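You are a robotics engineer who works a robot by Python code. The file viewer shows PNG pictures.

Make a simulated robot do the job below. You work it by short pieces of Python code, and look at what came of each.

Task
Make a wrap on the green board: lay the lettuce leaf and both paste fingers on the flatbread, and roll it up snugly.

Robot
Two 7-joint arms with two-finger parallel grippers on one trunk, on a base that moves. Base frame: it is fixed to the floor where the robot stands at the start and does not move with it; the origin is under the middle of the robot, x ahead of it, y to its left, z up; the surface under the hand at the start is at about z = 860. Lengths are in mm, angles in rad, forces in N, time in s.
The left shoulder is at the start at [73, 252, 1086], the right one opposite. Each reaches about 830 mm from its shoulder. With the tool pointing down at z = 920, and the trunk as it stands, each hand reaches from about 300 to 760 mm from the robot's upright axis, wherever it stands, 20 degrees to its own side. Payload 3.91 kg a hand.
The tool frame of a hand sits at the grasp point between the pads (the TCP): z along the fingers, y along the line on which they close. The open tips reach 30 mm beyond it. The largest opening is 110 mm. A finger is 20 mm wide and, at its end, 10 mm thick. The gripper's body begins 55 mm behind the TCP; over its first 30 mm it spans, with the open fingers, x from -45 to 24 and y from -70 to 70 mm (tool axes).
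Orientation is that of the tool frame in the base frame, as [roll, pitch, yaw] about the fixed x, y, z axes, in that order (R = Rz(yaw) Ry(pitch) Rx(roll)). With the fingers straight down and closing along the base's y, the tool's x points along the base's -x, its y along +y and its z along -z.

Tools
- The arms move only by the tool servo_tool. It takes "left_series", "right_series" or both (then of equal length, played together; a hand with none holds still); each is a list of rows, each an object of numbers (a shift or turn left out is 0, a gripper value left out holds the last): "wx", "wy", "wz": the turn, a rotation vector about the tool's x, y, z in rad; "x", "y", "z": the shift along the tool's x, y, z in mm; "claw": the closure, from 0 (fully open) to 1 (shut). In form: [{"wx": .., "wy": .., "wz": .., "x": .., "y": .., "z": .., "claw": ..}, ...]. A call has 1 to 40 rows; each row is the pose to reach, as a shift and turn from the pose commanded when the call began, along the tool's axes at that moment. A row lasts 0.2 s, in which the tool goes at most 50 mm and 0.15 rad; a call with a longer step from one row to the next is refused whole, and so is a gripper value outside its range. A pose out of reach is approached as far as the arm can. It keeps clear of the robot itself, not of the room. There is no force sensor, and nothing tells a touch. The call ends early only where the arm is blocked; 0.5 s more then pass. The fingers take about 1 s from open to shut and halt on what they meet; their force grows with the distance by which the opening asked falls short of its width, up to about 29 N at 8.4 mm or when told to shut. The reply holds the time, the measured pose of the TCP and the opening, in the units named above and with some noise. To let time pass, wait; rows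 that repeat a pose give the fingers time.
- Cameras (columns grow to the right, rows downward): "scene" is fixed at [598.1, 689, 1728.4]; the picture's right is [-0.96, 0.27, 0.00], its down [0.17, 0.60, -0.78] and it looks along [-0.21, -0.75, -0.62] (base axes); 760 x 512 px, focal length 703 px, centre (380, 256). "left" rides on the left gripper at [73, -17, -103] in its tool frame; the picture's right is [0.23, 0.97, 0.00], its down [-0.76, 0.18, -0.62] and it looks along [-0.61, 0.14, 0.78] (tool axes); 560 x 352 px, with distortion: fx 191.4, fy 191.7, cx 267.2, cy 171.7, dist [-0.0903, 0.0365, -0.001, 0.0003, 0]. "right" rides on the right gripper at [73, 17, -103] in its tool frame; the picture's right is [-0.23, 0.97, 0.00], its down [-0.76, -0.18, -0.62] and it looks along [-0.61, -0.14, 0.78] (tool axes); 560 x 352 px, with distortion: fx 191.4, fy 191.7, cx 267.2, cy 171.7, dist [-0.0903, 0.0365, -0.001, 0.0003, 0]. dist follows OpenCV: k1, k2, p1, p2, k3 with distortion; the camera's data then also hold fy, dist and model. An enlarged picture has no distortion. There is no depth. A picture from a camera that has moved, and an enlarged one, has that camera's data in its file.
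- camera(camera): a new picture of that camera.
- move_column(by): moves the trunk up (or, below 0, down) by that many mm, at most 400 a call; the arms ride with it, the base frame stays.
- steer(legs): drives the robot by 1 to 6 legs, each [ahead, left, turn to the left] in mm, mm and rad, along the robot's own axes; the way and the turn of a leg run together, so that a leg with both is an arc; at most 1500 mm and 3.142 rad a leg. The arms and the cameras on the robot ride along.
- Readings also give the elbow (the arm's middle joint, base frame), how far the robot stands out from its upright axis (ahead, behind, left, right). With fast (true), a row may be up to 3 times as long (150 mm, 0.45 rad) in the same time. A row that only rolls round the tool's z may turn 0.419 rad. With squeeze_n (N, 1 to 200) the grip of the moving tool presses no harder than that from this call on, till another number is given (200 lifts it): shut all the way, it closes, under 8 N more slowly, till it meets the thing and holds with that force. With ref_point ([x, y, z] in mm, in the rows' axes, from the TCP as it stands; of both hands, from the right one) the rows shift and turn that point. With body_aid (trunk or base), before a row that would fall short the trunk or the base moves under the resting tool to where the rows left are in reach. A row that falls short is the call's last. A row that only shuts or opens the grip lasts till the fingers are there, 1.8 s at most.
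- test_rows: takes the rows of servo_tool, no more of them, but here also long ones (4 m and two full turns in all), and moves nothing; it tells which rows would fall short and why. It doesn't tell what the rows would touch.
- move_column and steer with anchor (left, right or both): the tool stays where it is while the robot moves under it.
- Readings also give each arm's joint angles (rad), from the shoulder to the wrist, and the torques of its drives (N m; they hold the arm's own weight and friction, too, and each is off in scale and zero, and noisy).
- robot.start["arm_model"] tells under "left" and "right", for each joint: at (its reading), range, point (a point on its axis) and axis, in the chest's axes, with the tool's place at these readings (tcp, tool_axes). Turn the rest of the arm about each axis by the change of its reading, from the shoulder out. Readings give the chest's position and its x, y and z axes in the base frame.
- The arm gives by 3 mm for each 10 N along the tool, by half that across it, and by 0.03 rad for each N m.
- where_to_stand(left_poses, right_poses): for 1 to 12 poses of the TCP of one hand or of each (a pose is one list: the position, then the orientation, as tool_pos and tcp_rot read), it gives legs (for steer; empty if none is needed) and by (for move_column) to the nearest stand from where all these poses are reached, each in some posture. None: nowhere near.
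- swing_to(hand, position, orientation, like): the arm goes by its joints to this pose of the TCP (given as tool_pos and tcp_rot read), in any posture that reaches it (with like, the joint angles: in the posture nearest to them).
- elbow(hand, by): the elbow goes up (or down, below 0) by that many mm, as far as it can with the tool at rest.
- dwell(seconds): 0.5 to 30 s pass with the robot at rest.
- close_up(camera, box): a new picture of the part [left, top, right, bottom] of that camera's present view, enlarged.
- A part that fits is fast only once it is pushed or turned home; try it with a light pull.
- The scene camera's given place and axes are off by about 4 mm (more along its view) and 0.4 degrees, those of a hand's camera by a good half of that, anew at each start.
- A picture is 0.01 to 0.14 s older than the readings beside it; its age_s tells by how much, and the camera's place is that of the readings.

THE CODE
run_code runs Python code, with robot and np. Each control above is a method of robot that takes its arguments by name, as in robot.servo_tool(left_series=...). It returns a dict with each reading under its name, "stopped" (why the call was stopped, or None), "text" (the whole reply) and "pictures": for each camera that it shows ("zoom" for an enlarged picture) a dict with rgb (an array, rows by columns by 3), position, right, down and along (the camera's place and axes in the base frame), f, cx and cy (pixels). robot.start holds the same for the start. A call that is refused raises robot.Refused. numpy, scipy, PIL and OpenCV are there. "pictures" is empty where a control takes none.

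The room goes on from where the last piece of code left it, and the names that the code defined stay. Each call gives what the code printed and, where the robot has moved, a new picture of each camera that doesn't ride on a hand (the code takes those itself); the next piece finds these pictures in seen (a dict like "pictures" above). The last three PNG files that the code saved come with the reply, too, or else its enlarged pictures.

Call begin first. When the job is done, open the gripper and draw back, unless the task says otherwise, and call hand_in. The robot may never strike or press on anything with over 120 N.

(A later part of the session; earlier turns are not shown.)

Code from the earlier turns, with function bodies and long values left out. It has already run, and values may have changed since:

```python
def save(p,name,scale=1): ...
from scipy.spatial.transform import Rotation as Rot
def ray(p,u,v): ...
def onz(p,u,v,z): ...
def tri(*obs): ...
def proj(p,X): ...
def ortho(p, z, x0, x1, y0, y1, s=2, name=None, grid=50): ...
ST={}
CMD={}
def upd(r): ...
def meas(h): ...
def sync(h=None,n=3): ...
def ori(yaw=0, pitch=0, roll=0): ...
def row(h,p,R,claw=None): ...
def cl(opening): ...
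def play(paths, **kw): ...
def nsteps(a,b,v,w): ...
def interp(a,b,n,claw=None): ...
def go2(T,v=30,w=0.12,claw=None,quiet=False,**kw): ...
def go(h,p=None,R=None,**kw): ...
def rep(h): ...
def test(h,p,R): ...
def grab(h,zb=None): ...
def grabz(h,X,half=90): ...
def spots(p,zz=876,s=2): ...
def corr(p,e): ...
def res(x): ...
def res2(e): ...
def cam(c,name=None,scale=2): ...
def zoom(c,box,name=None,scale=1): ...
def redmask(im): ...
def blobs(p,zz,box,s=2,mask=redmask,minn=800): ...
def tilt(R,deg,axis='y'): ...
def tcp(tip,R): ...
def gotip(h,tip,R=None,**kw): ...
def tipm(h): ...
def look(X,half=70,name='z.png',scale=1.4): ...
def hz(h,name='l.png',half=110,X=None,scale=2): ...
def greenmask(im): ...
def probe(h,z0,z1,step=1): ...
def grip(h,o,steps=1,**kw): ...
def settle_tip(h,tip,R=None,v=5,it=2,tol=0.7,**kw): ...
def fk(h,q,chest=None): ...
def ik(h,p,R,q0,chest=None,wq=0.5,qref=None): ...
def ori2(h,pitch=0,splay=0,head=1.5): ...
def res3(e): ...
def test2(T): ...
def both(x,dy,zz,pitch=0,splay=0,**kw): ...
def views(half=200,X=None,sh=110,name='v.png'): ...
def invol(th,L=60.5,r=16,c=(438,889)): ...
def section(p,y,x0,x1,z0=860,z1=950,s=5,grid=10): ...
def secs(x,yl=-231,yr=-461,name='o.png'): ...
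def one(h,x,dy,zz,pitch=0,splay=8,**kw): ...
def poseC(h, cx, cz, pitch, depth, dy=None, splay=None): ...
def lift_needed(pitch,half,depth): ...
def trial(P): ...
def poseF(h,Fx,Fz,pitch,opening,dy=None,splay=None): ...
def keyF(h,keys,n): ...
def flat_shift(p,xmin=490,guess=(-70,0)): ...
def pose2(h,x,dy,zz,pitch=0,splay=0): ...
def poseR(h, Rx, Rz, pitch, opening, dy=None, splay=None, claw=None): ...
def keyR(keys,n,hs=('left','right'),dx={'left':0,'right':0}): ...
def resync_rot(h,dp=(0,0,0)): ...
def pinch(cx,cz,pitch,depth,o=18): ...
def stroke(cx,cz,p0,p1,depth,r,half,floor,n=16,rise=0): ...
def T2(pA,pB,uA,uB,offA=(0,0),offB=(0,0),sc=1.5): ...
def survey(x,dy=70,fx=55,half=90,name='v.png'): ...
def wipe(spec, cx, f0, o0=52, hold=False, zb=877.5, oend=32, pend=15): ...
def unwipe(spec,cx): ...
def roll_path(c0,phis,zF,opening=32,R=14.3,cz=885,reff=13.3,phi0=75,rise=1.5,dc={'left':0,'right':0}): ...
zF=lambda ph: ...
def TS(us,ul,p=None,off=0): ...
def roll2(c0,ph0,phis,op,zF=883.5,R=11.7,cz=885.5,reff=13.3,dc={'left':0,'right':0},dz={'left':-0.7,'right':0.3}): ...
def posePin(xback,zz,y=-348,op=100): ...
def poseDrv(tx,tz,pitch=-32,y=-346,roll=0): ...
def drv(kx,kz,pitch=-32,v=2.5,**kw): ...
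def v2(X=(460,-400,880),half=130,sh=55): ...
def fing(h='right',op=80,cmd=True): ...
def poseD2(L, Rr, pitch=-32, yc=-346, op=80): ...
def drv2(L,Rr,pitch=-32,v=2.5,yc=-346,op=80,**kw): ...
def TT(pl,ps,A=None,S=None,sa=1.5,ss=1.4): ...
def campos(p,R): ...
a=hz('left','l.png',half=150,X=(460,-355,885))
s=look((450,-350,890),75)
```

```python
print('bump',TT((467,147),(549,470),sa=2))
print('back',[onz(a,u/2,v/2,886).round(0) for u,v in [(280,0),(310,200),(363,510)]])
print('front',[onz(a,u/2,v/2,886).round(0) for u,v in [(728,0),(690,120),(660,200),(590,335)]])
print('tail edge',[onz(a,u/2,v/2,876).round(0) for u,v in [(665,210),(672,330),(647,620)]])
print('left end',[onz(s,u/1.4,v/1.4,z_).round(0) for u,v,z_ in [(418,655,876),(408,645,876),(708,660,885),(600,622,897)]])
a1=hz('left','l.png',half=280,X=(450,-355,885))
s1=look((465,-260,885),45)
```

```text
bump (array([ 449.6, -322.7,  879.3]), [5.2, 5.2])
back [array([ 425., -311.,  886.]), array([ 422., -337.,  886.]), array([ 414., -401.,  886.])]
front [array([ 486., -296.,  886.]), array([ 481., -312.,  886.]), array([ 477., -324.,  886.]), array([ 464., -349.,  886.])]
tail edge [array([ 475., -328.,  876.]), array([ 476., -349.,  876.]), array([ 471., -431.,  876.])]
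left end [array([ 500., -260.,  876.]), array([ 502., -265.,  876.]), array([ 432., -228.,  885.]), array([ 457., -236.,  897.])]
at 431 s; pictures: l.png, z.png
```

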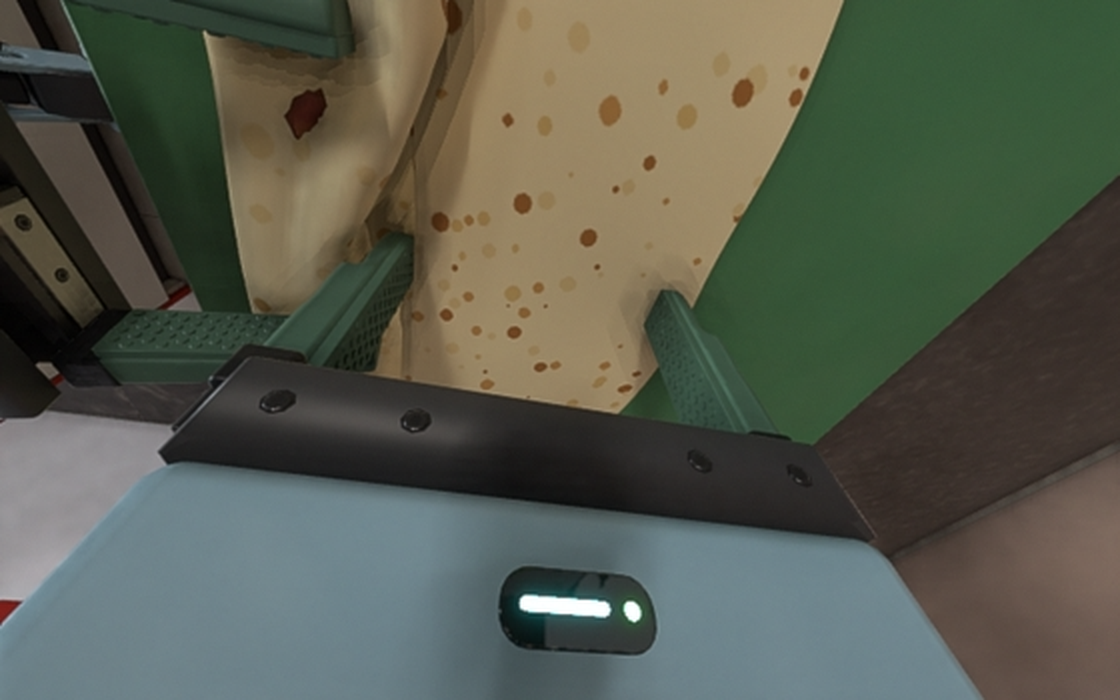

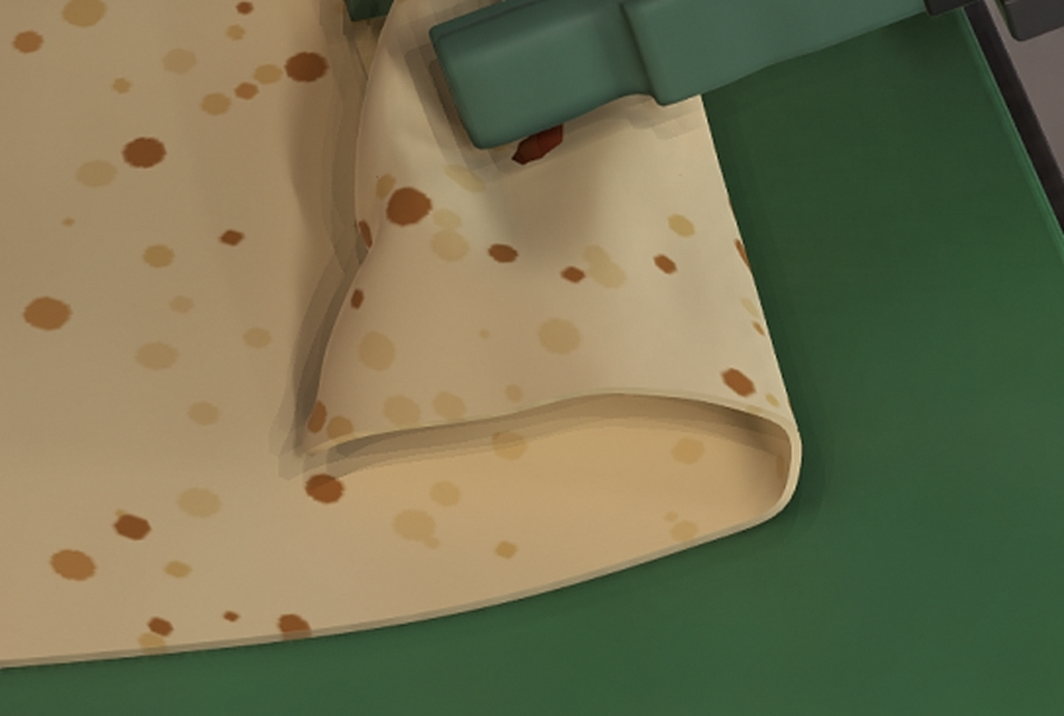

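```python
print('bump',onz(a,467/2,147/2,897))
drv2((468,893.5),(471,890.5),pitch=-78); print(ST['right_joint torques'])
drv2((468,892.3),(471,888.5),pitch=-78); print(ST['right_joint torques'])
go('left',*posePin(470,881,-368),v=2,quiet=True)
go('left',*posePin(505,890,-368),v=6,quiet=True)
go('left',*posePin(512,892,-345),v=8,quiet=True)
a0=hz('left','l0.png',half=150,X=(470,-345,885))
go('left',*posePin(512,890,-283),v=10,quiet=True)
print(tipm('left'), meas('left')[0]-CMD['left'][0])
a=hz('left','l.png',half=150,X=(470,-300,885)); s=look((465,-335,890),75)
```

```text
bump [ 453.13 -320.48  897.  ]
(468, 893.5) (471, 890.5) err [-1.   1.   2.1] meas [[467.2, -299.9, 896.1], [470.2, -389.8, 892.6]]
[9.62, 0.66, 3.96, -0.32, 0.71, 0.45, -0.02]
(468, 892.3) (471, 888.5) err [-1.   0.5  2.9] meas [[467.2, -300.5, 895.5], [470.4, -390.4, 892.0]]
[9.4, 0.65, 2.27, 0.0, 1.12, 0.88, 0.05]
[ 572.82 -280.91  891.1 ] [0.8 2.3 1.1]
at 439 s; pictures: scene, l0.png, l.png, z.png
```

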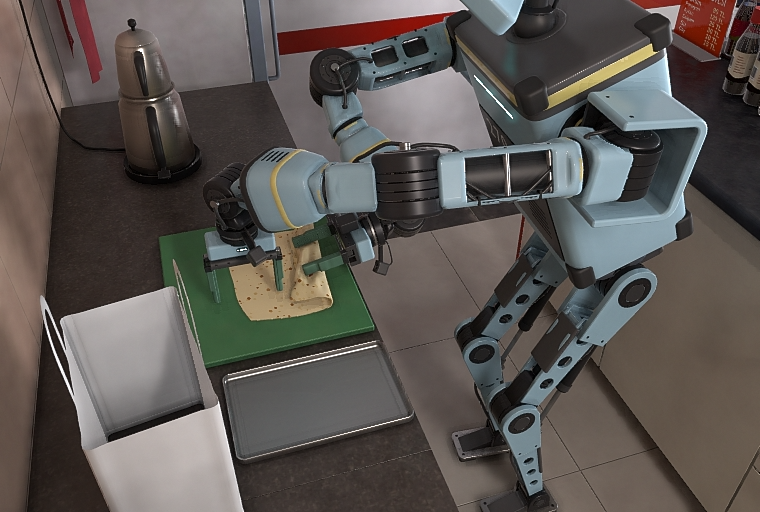

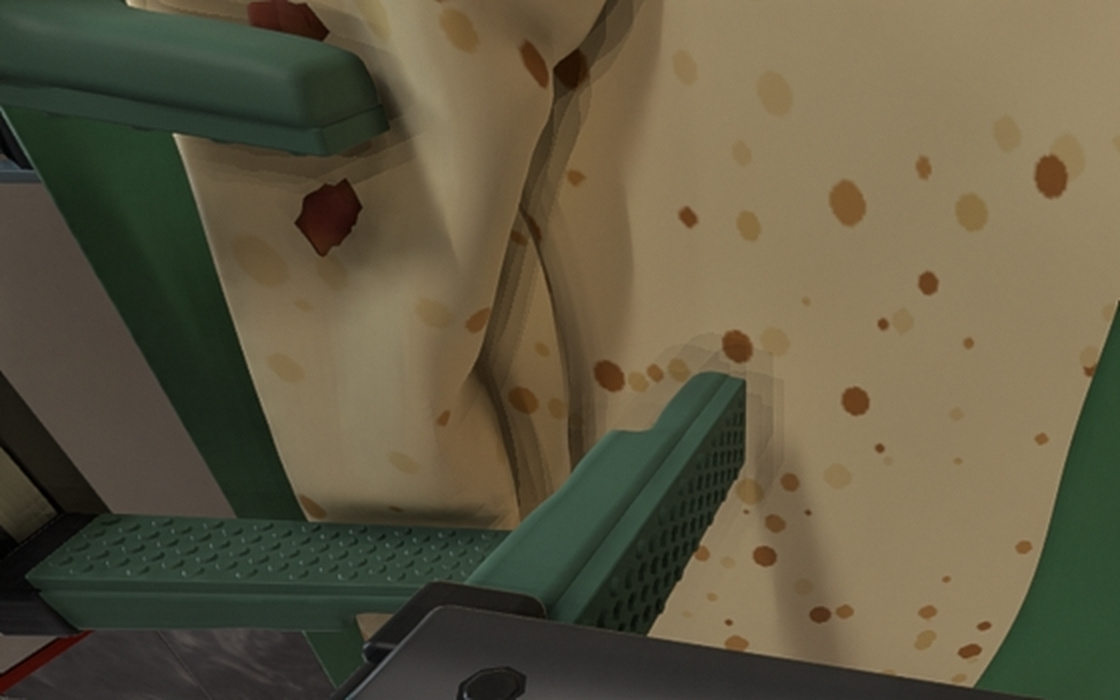

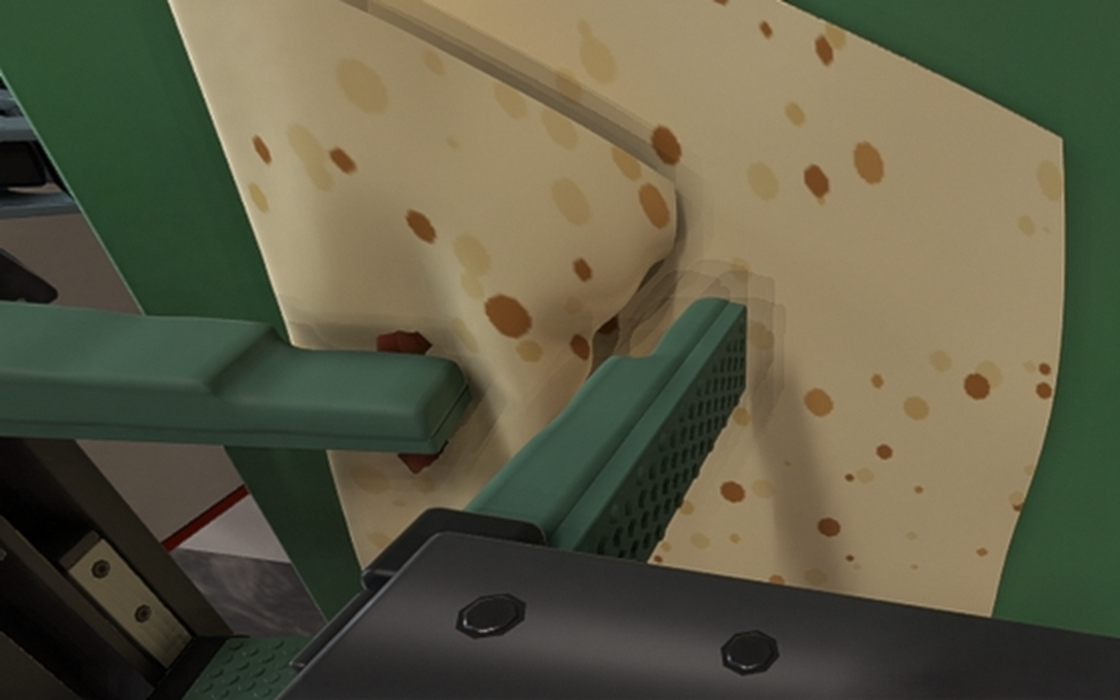

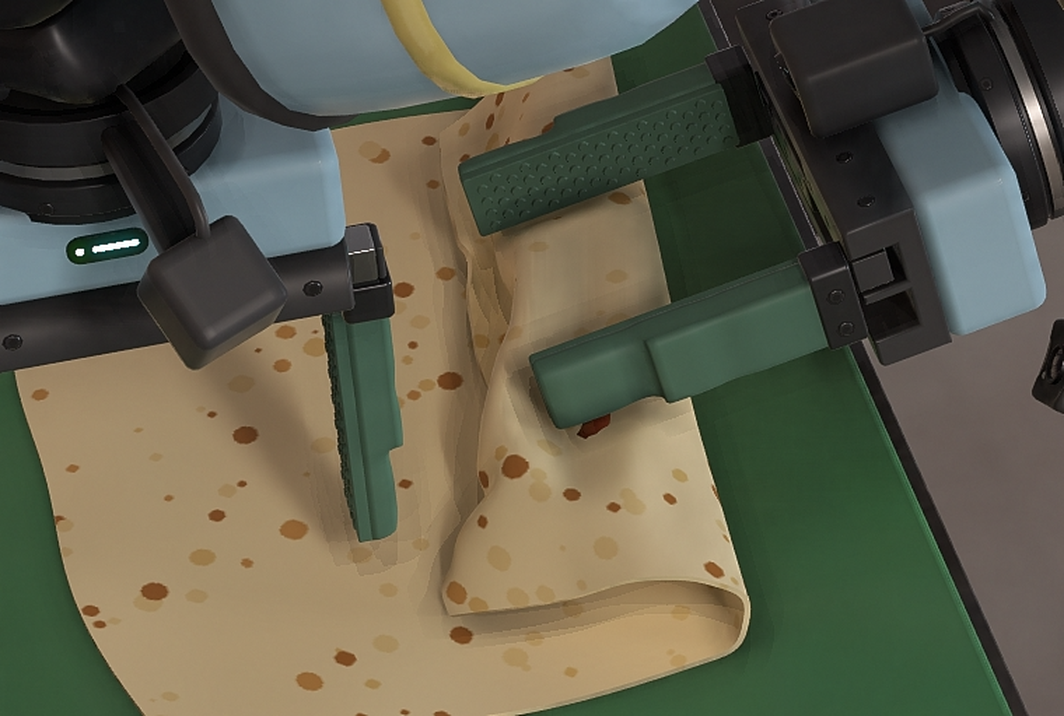

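```python
drv2((468,893),(471,889.5),pitch=-78)
go('left',*posePin(506,882,-274),v=4,quiet=True)
go('left',*posePin(496,878,-274),v=2,quiet=True)
go('left',*posePin(486,875.8,-274),v=2,quiet=True)
print(tipm('left'), meas('left')[0]-CMD['left'][0])
a=hz('left','l.png',half=130,X=(470,-290,885)); s=look((470,-290,885),55)
```

```text
(468, 893) (471, 889.5) err [-0.9  0.7  2.5] meas [[467.3, -300.3, 895.8], [470.4, -390.2, 892.3]]
[ 548.82 -273.82  876.4 ] [2.8 0.3 0.6]
at 444 s; pictures: scene, l.png, z.png
```

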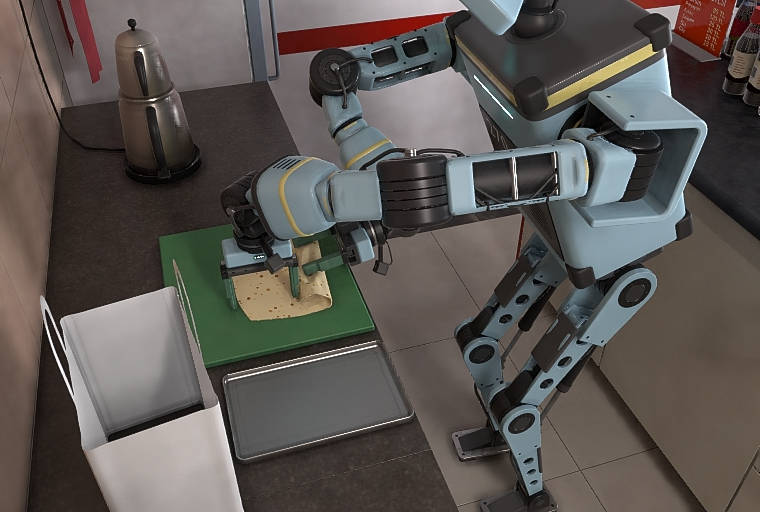

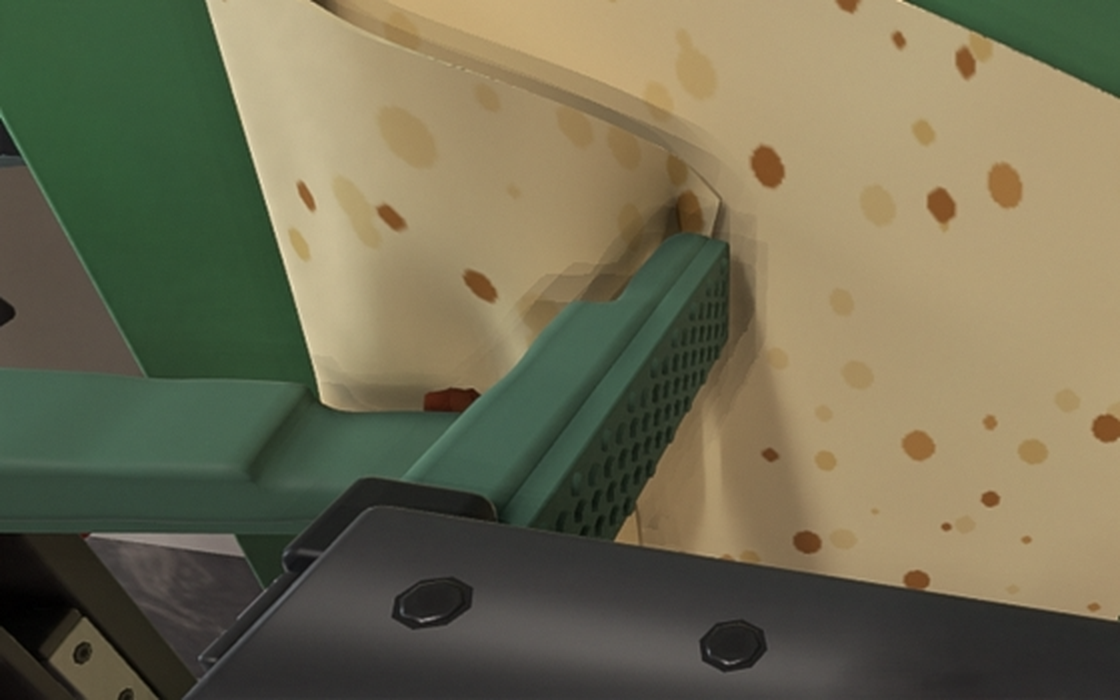

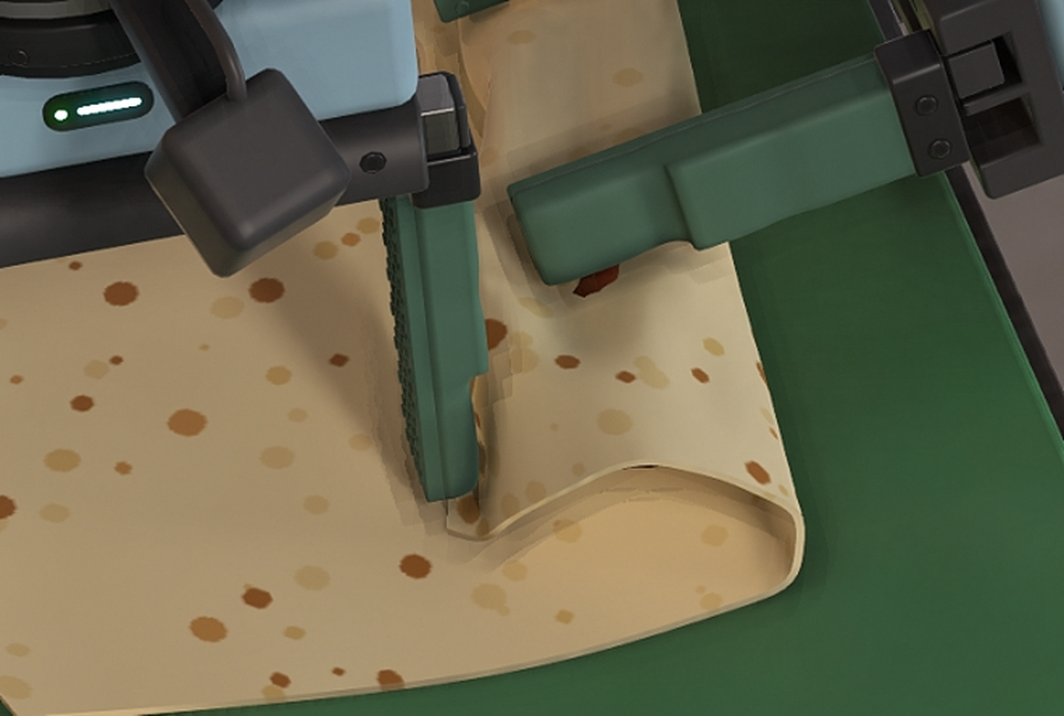

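```python
go('left',*posePin(478,876.3,-274),v=2,quiet=True)
go('left',*posePin(470,876.3,-274),v=2,quiet=True)
print(tipm('left'), meas('left')[0]-CMD['left'][0])
a=hz('left','l.png',half=130,X=(470,-290,885)); s=look((470,-290,885),55)
```

```text
[ 529.18 -272.82  876.3 ] [-0.8  1.3  0. ]
at 447 s; pictures: scene, l.png, z.png
```

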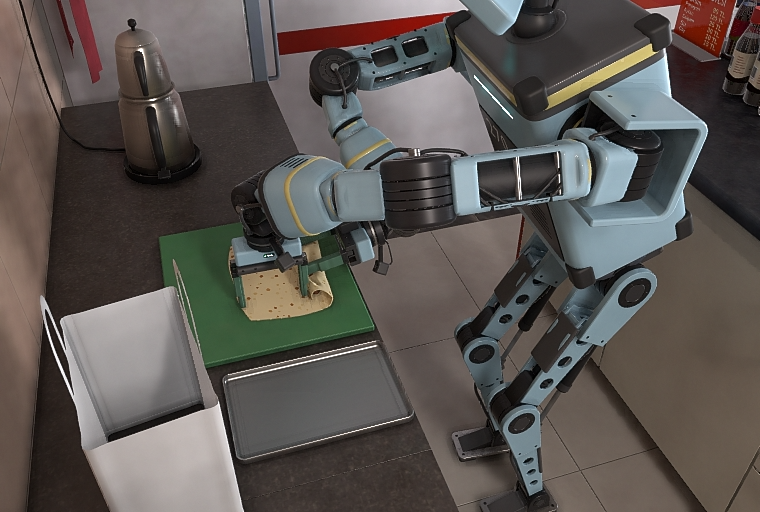

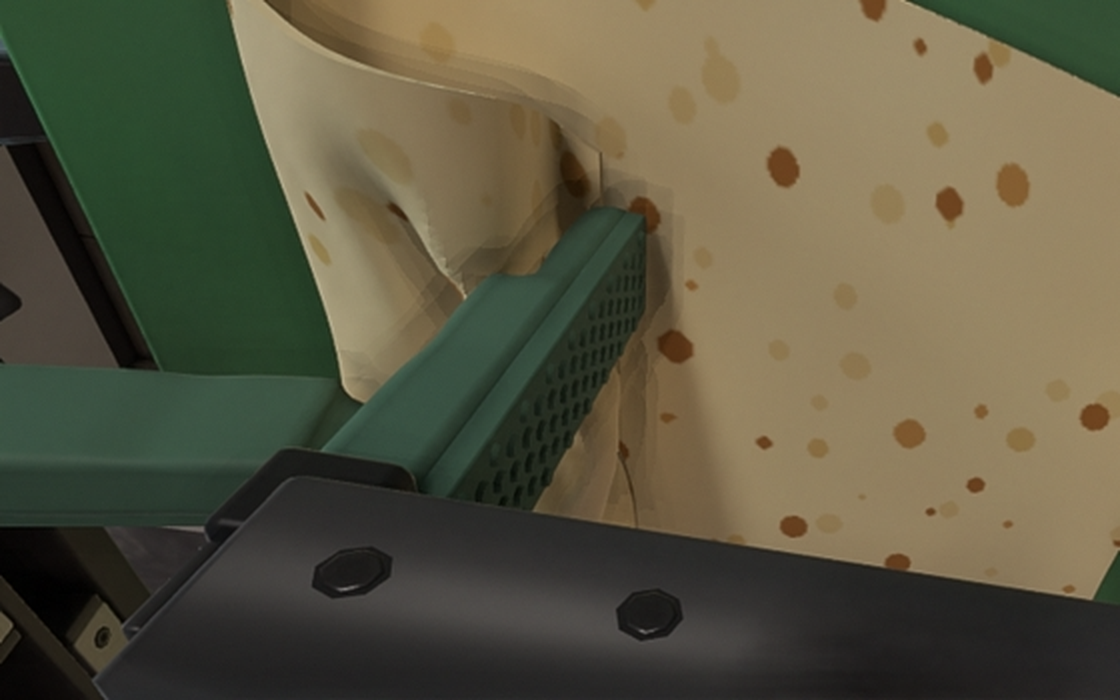

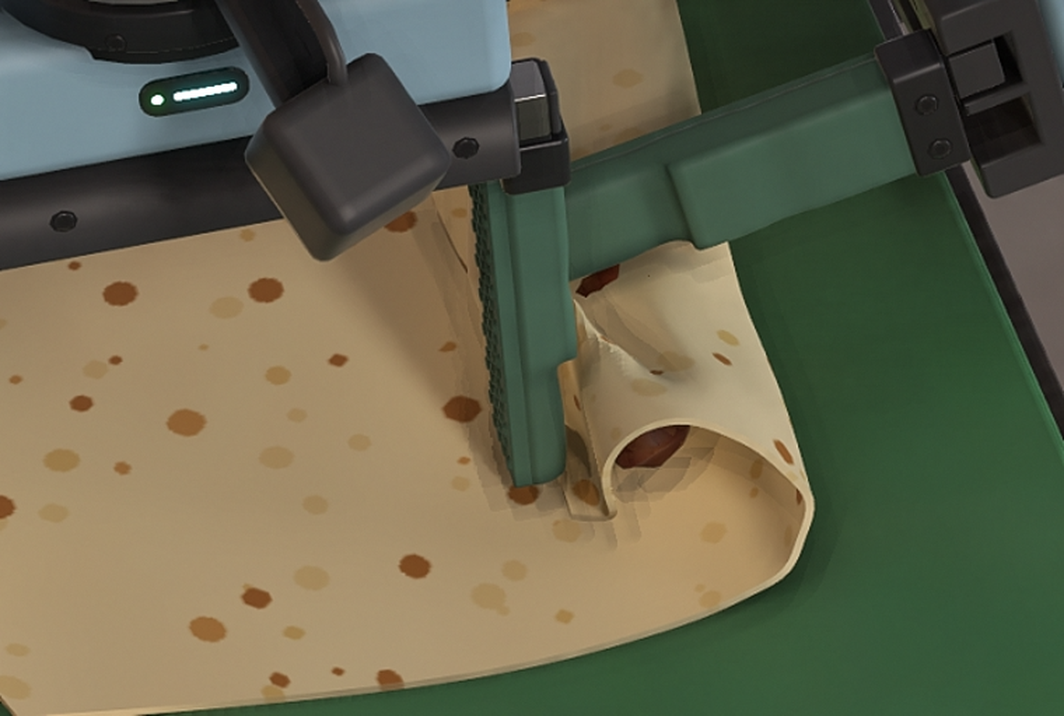

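```python
robot.dwell(seconds=2)
go('left',*posePin(476,882,-274),v=2,quiet=True)
go('left',*posePin(500,925,-280),v=6,quiet=True)
s0=look((470,-290,885),55,name='z0.png')
print({k:v for k,v in ST.items() if 'left' in k and ('elbow' in k or 'joint' in k)})
def poseP2(P,z,y=-346,pitch=0,yaw=180.5,roll=0):
    R=ori(yaw,0,0); R=Rot.from_euler('y',pitch,degrees=True).as_matrix()@Rot.from_euler('x',roll,degrees=True).as_matrix()@R
    return tcp((P+10,y,z),R),R
for P_ in (poseP2(540,925),poseP2(470,876),poseP2(455,876),poseP2(530,900,pitch=25)):
    print(test2({'left':P_}))
print(poseP2(540,925)[1].round(2), CMD['left'][1].round(2))
```

```text
{'left_joint angles': [2.114, 0.124, -2.026, 1.033, 1.946, -1.285, -0.742], 'left_joint torques': [20.98, -0.64, 7.02, -2.55, 0.0, -0.19, 0.0], 'left_elbow': [340.0, -76.3, 1219.2], "left joints allow a turn about the tool's z of": [2.269, -3.84]}
every row is in reach
every row is in reach
every row is in reach
left hand would fall short: row 1 (row 1: the arm is stretched; short by 24.0 mm and 0.541 rad; no clear posture reaches the last pose from here; it does with the base 100.0 mm ahead and 0.0 to the left; it does with the tool turned by [0.0, -0.524, 0.0] rad about the base axes; with body_aid the robot looks for a place from which the rows are in reach)
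[[ 1.    0.01  0.  ]
 [ 0.01 -1.    0.  ]
 [ 0.    0.   -1.  ]] [[-0.01  1.   -0.  ]
 [ 1.    0.01 -0.  ]
 [ 0.    0.   -1.  ]]
at 452 s; pictures: scene, z0.png
```

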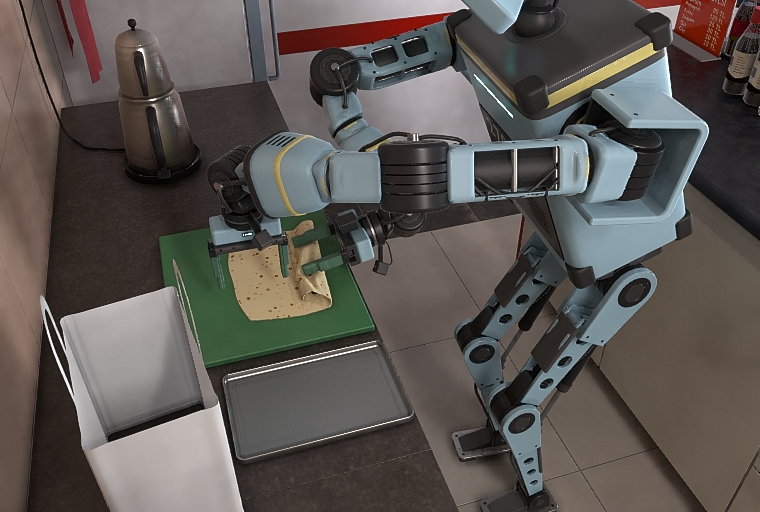

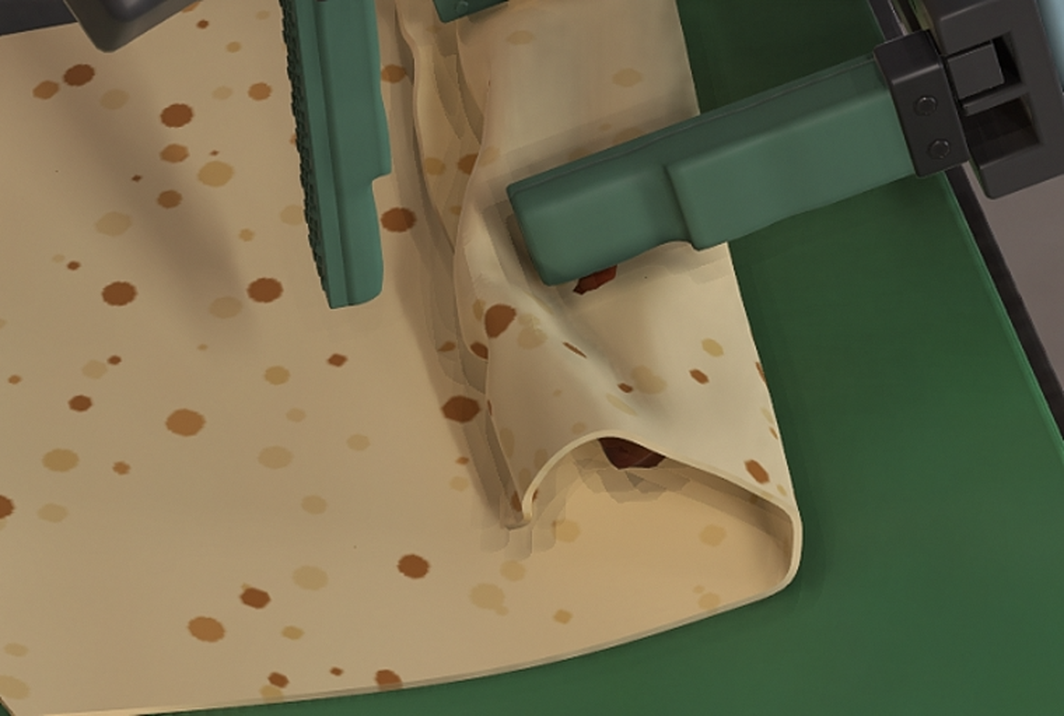

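```python
go('left',*posePin(490,935,-346),v=12,quiet=True)
go('left',*poseP2(530,930),v=12,w=0.09,quiet=True)
print(tipm('left'),ST['left_joint angles'],ST['left_elbow'])
a=hz('left','l.png',half=130,X=(465,-346,885))
a1=hz('left','l1.png',half=60,X=(470,-295,882))
a2=hz('left','l2.png',half=60,X=(470,-400,882))
```

```text
[ 540.59 -345.52  931.  ] [2.087, 0.01, -1.897, 1.0, 1.85, -1.367, -2.196] [340.5, -117.1, 1204.8]
at 458 s; pictures: scene, l.png, l1.png, l2.png
```

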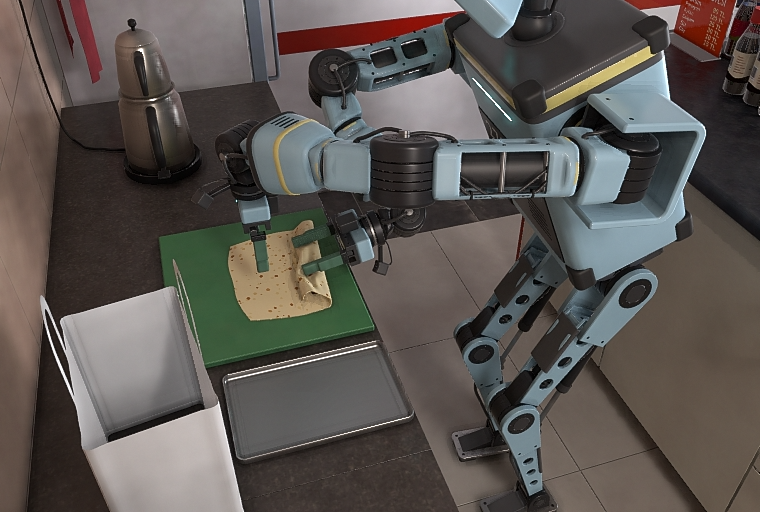

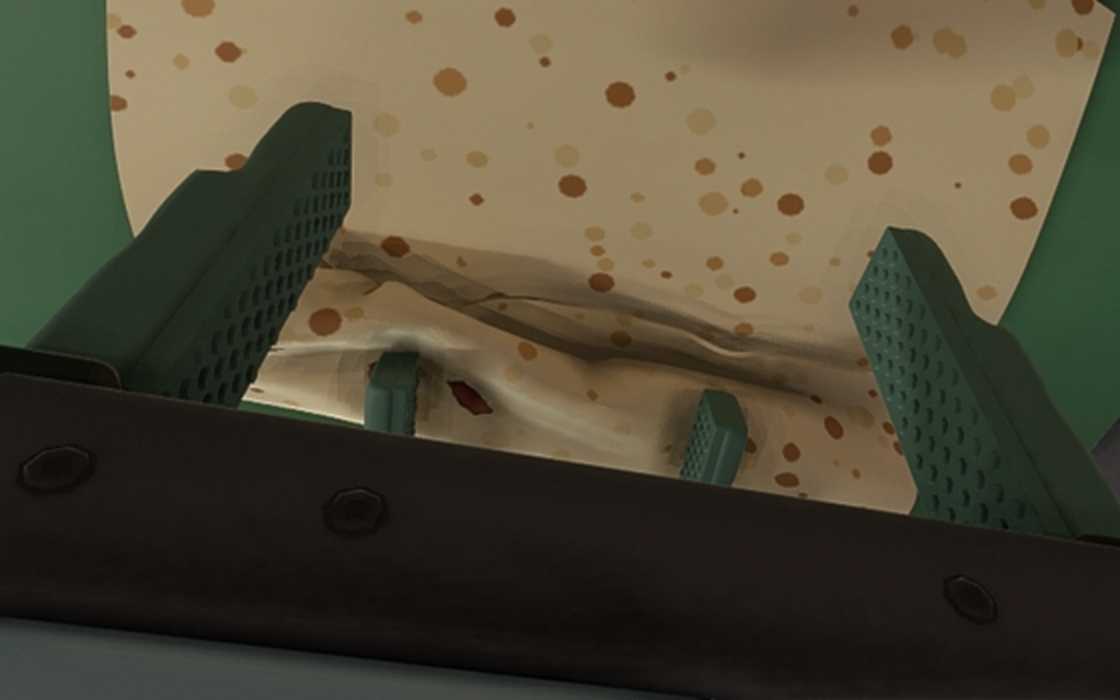

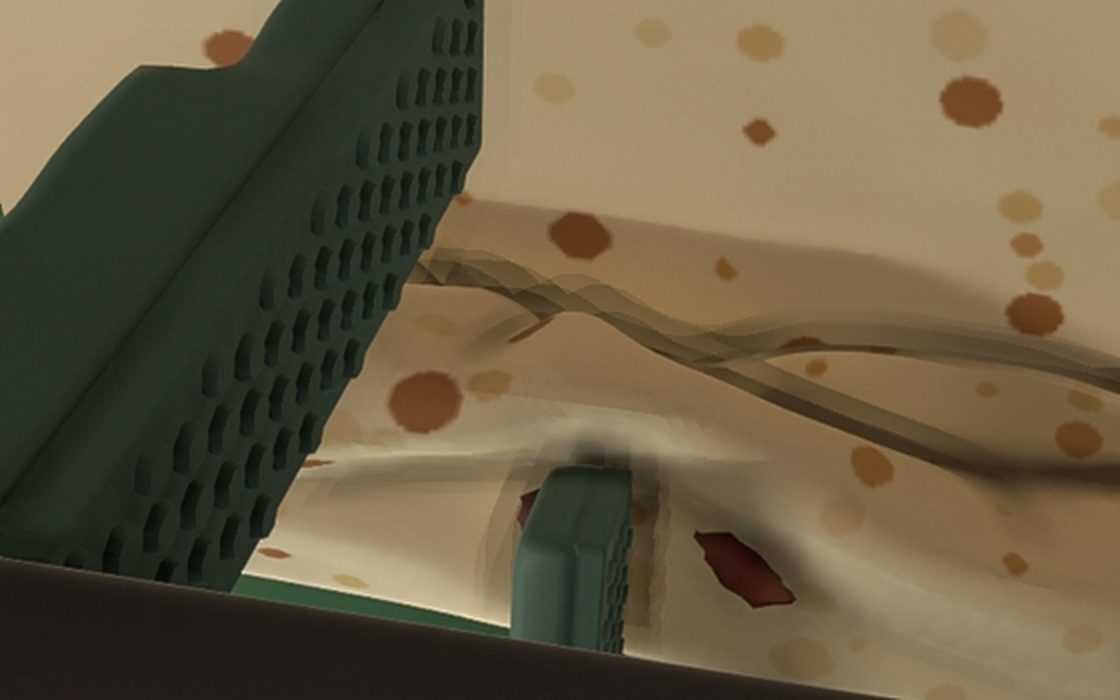

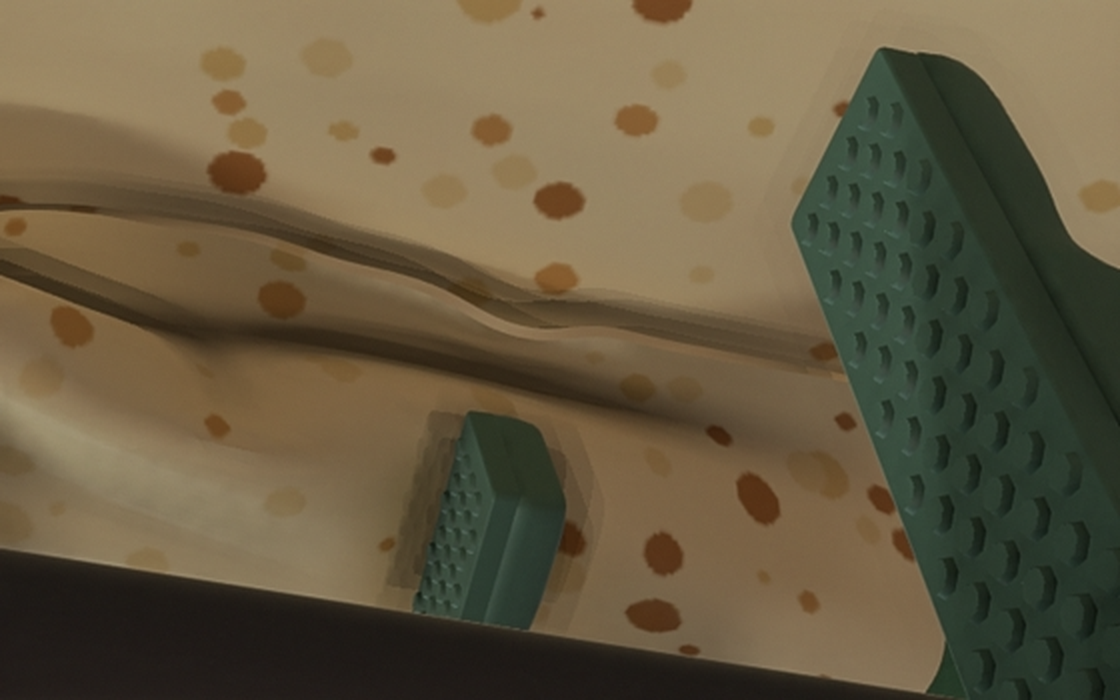

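```python
def pts(p,L,z,sc=2): return [onz(p,u/sc,v/sc,z)[:2].round(0).tolist() for u,v in L]
print('left bulge',pts(a1,[(410,283),(500,292),(570,312),(700,365),(850,432),(990,478)],882))
print('tail edge',pts(a1,[(760,357),(860,350),(1000,362),(1110,390)],879),pts(a2,[(300,245),(430,285),(520,330),(620,335),(830,375)],880))
print('valley',pts(a2,[(200,335),(350,345),(500,380),(620,410),(780,445)],879))
print(a1['position'])
s=look((465,-346,885),80)
b=hz('right','r.png',half=200,X=(440,-346,890))
```

```text
left bulge [[477.0, -273.0], [478.0, -284.0], [477.0, -293.0], [472.0, -310.0], [465.0, -331.0], [461.0, -351.0]]
tail edge [[473.0, -318.0], [477.0, -330.0], [479.0, -349.0], [478.0, -364.0]] [[479.0, -362.0], [476.0, -381.0], [471.0, -395.0], [473.0, -409.0], [473.0, -440.0]]
valley [[460.0, -352.0], [463.0, -373.0], [461.0, -395.0], [459.0, -414.0], [458.0, -439.0]]
[ 614.9  -329.04 1065.1 ]
at 458 s; pictures: z.png, r.png
```

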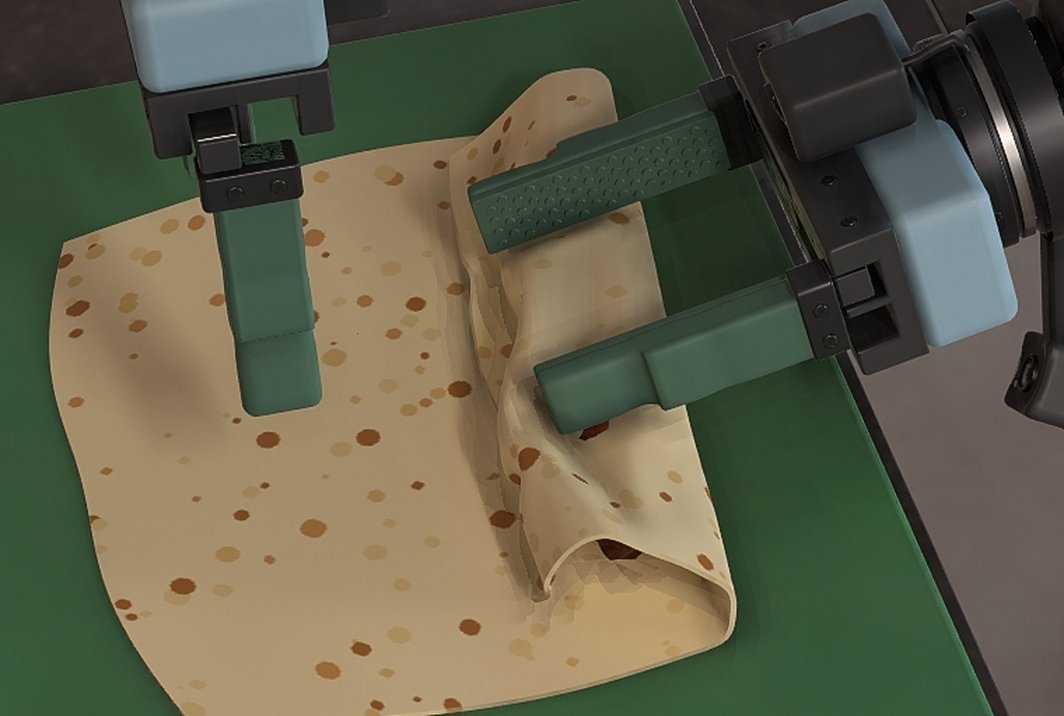

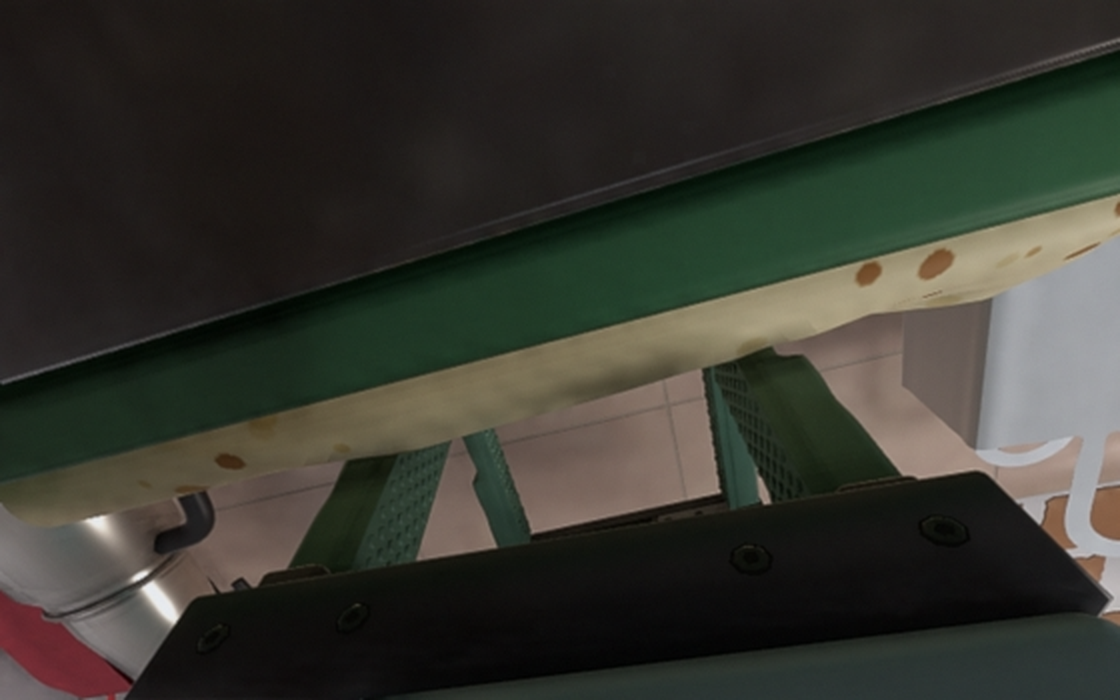

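```python
drv2((457,894.3),(461,890.8),pitch=-78)
drv2((446,895.8),(451,892.2),pitch=-78); print(ST['right_joint torques'])
go('left',*poseP2(515,925),v=12,claw=cl(110),quiet=True,squeeze_n=30)
a=hz('left','l.png',half=130,X=(470,-346,885))
s=look((465,-346,885),80)
```

```text
(457, 894.3) (461, 890.8) err [2.1 0.6 2.4] meas [[459.5, -300.5, 897.1], [463.4, -390.3, 893.7]]
(446, 895.8) (451, 892.2) err [1.9 0.5 2.2] meas [[448.3, -300.7, 898.6], [453.1, -390.5, 894.9]]
[9.48, -1.16, 4.21, 2.44, 0.63, 0.45, -0.01]
at 461 s; pictures: scene, l.png, z.png
```

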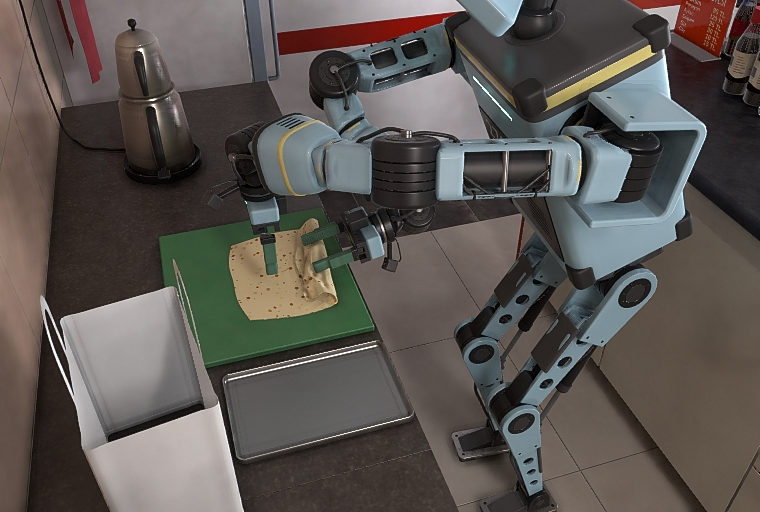

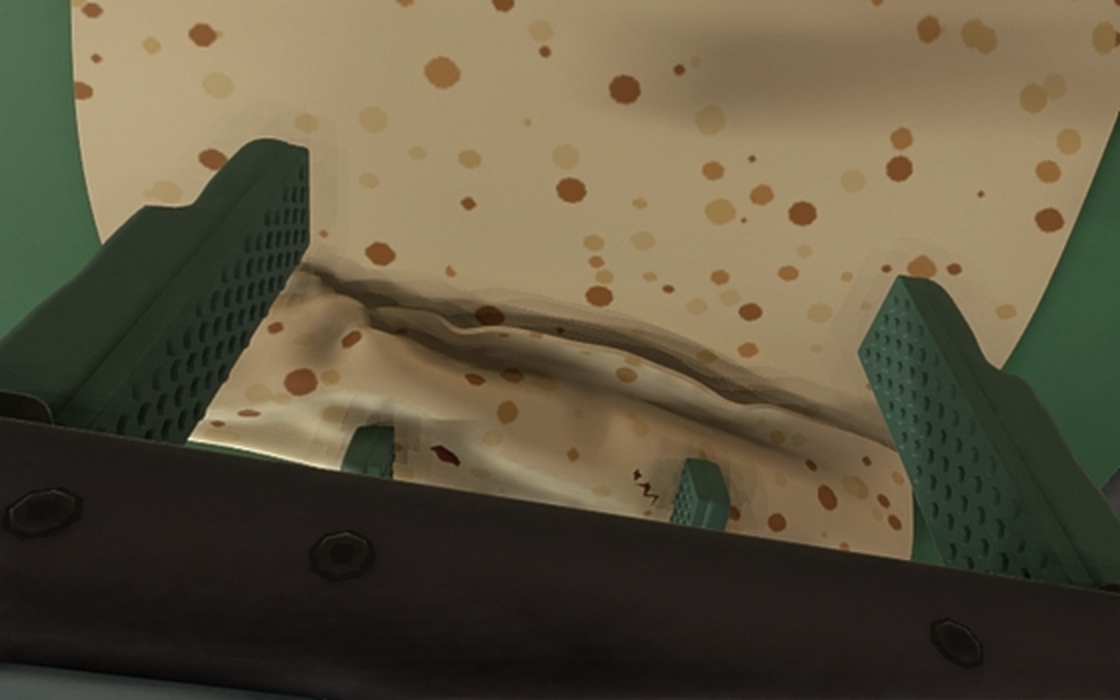

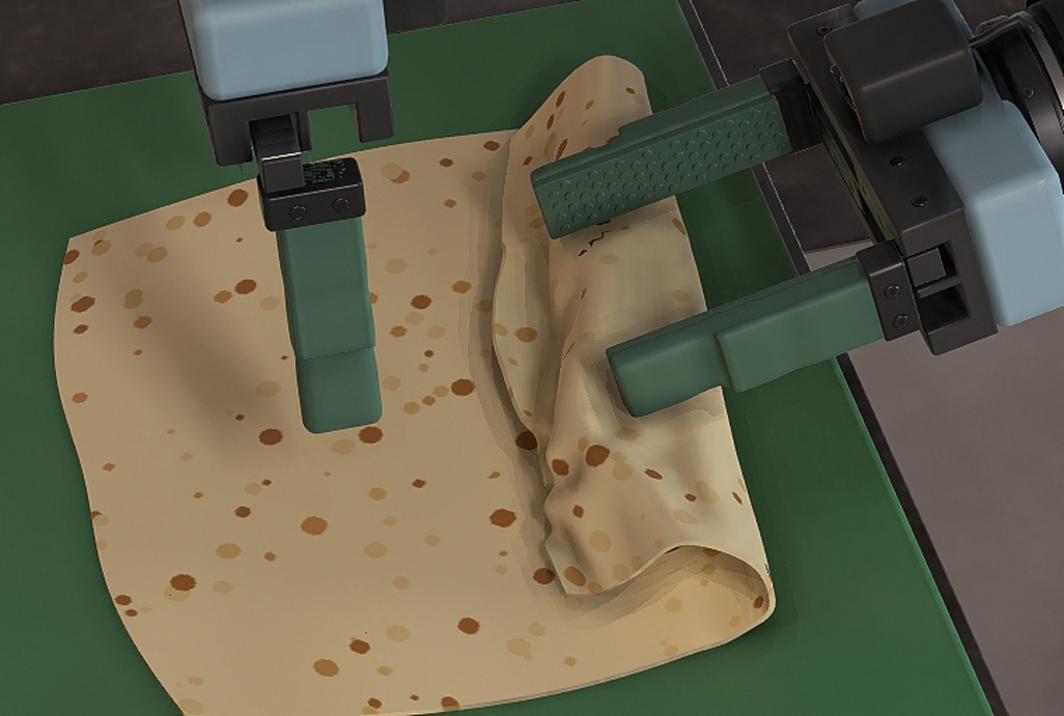

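```python
print('bumpA',onz(a,445/2,455/2,898),'bumpB',onz(a,645/2,485/2,897))
drv2((446,903),(450,901),pitch=-78)
drv2((440,915),(440,915),pitch=-78,v=5)
a=hz('left','l.png',half=130,X=(470,-346,885))
s=look((465,-346,885),80)
```

```text
bumpA [ 436.78 -318.08  898.  ] bumpB [ 436.41 -377.02  897.  ]
(446, 903) (450, 901) err [ 0.  -0.  -0.8] meas [[445.9, -301.0, 902.4], [450.3, -390.8, 900.2]]
(440, 915) (440, 915) err [ 0.4  0.5 -0.7] meas [[440.4, -300.5, 914.3], [440.5, -390.5, 914.6]]
at 463 s; pictures: scene, l.png, z.png
```

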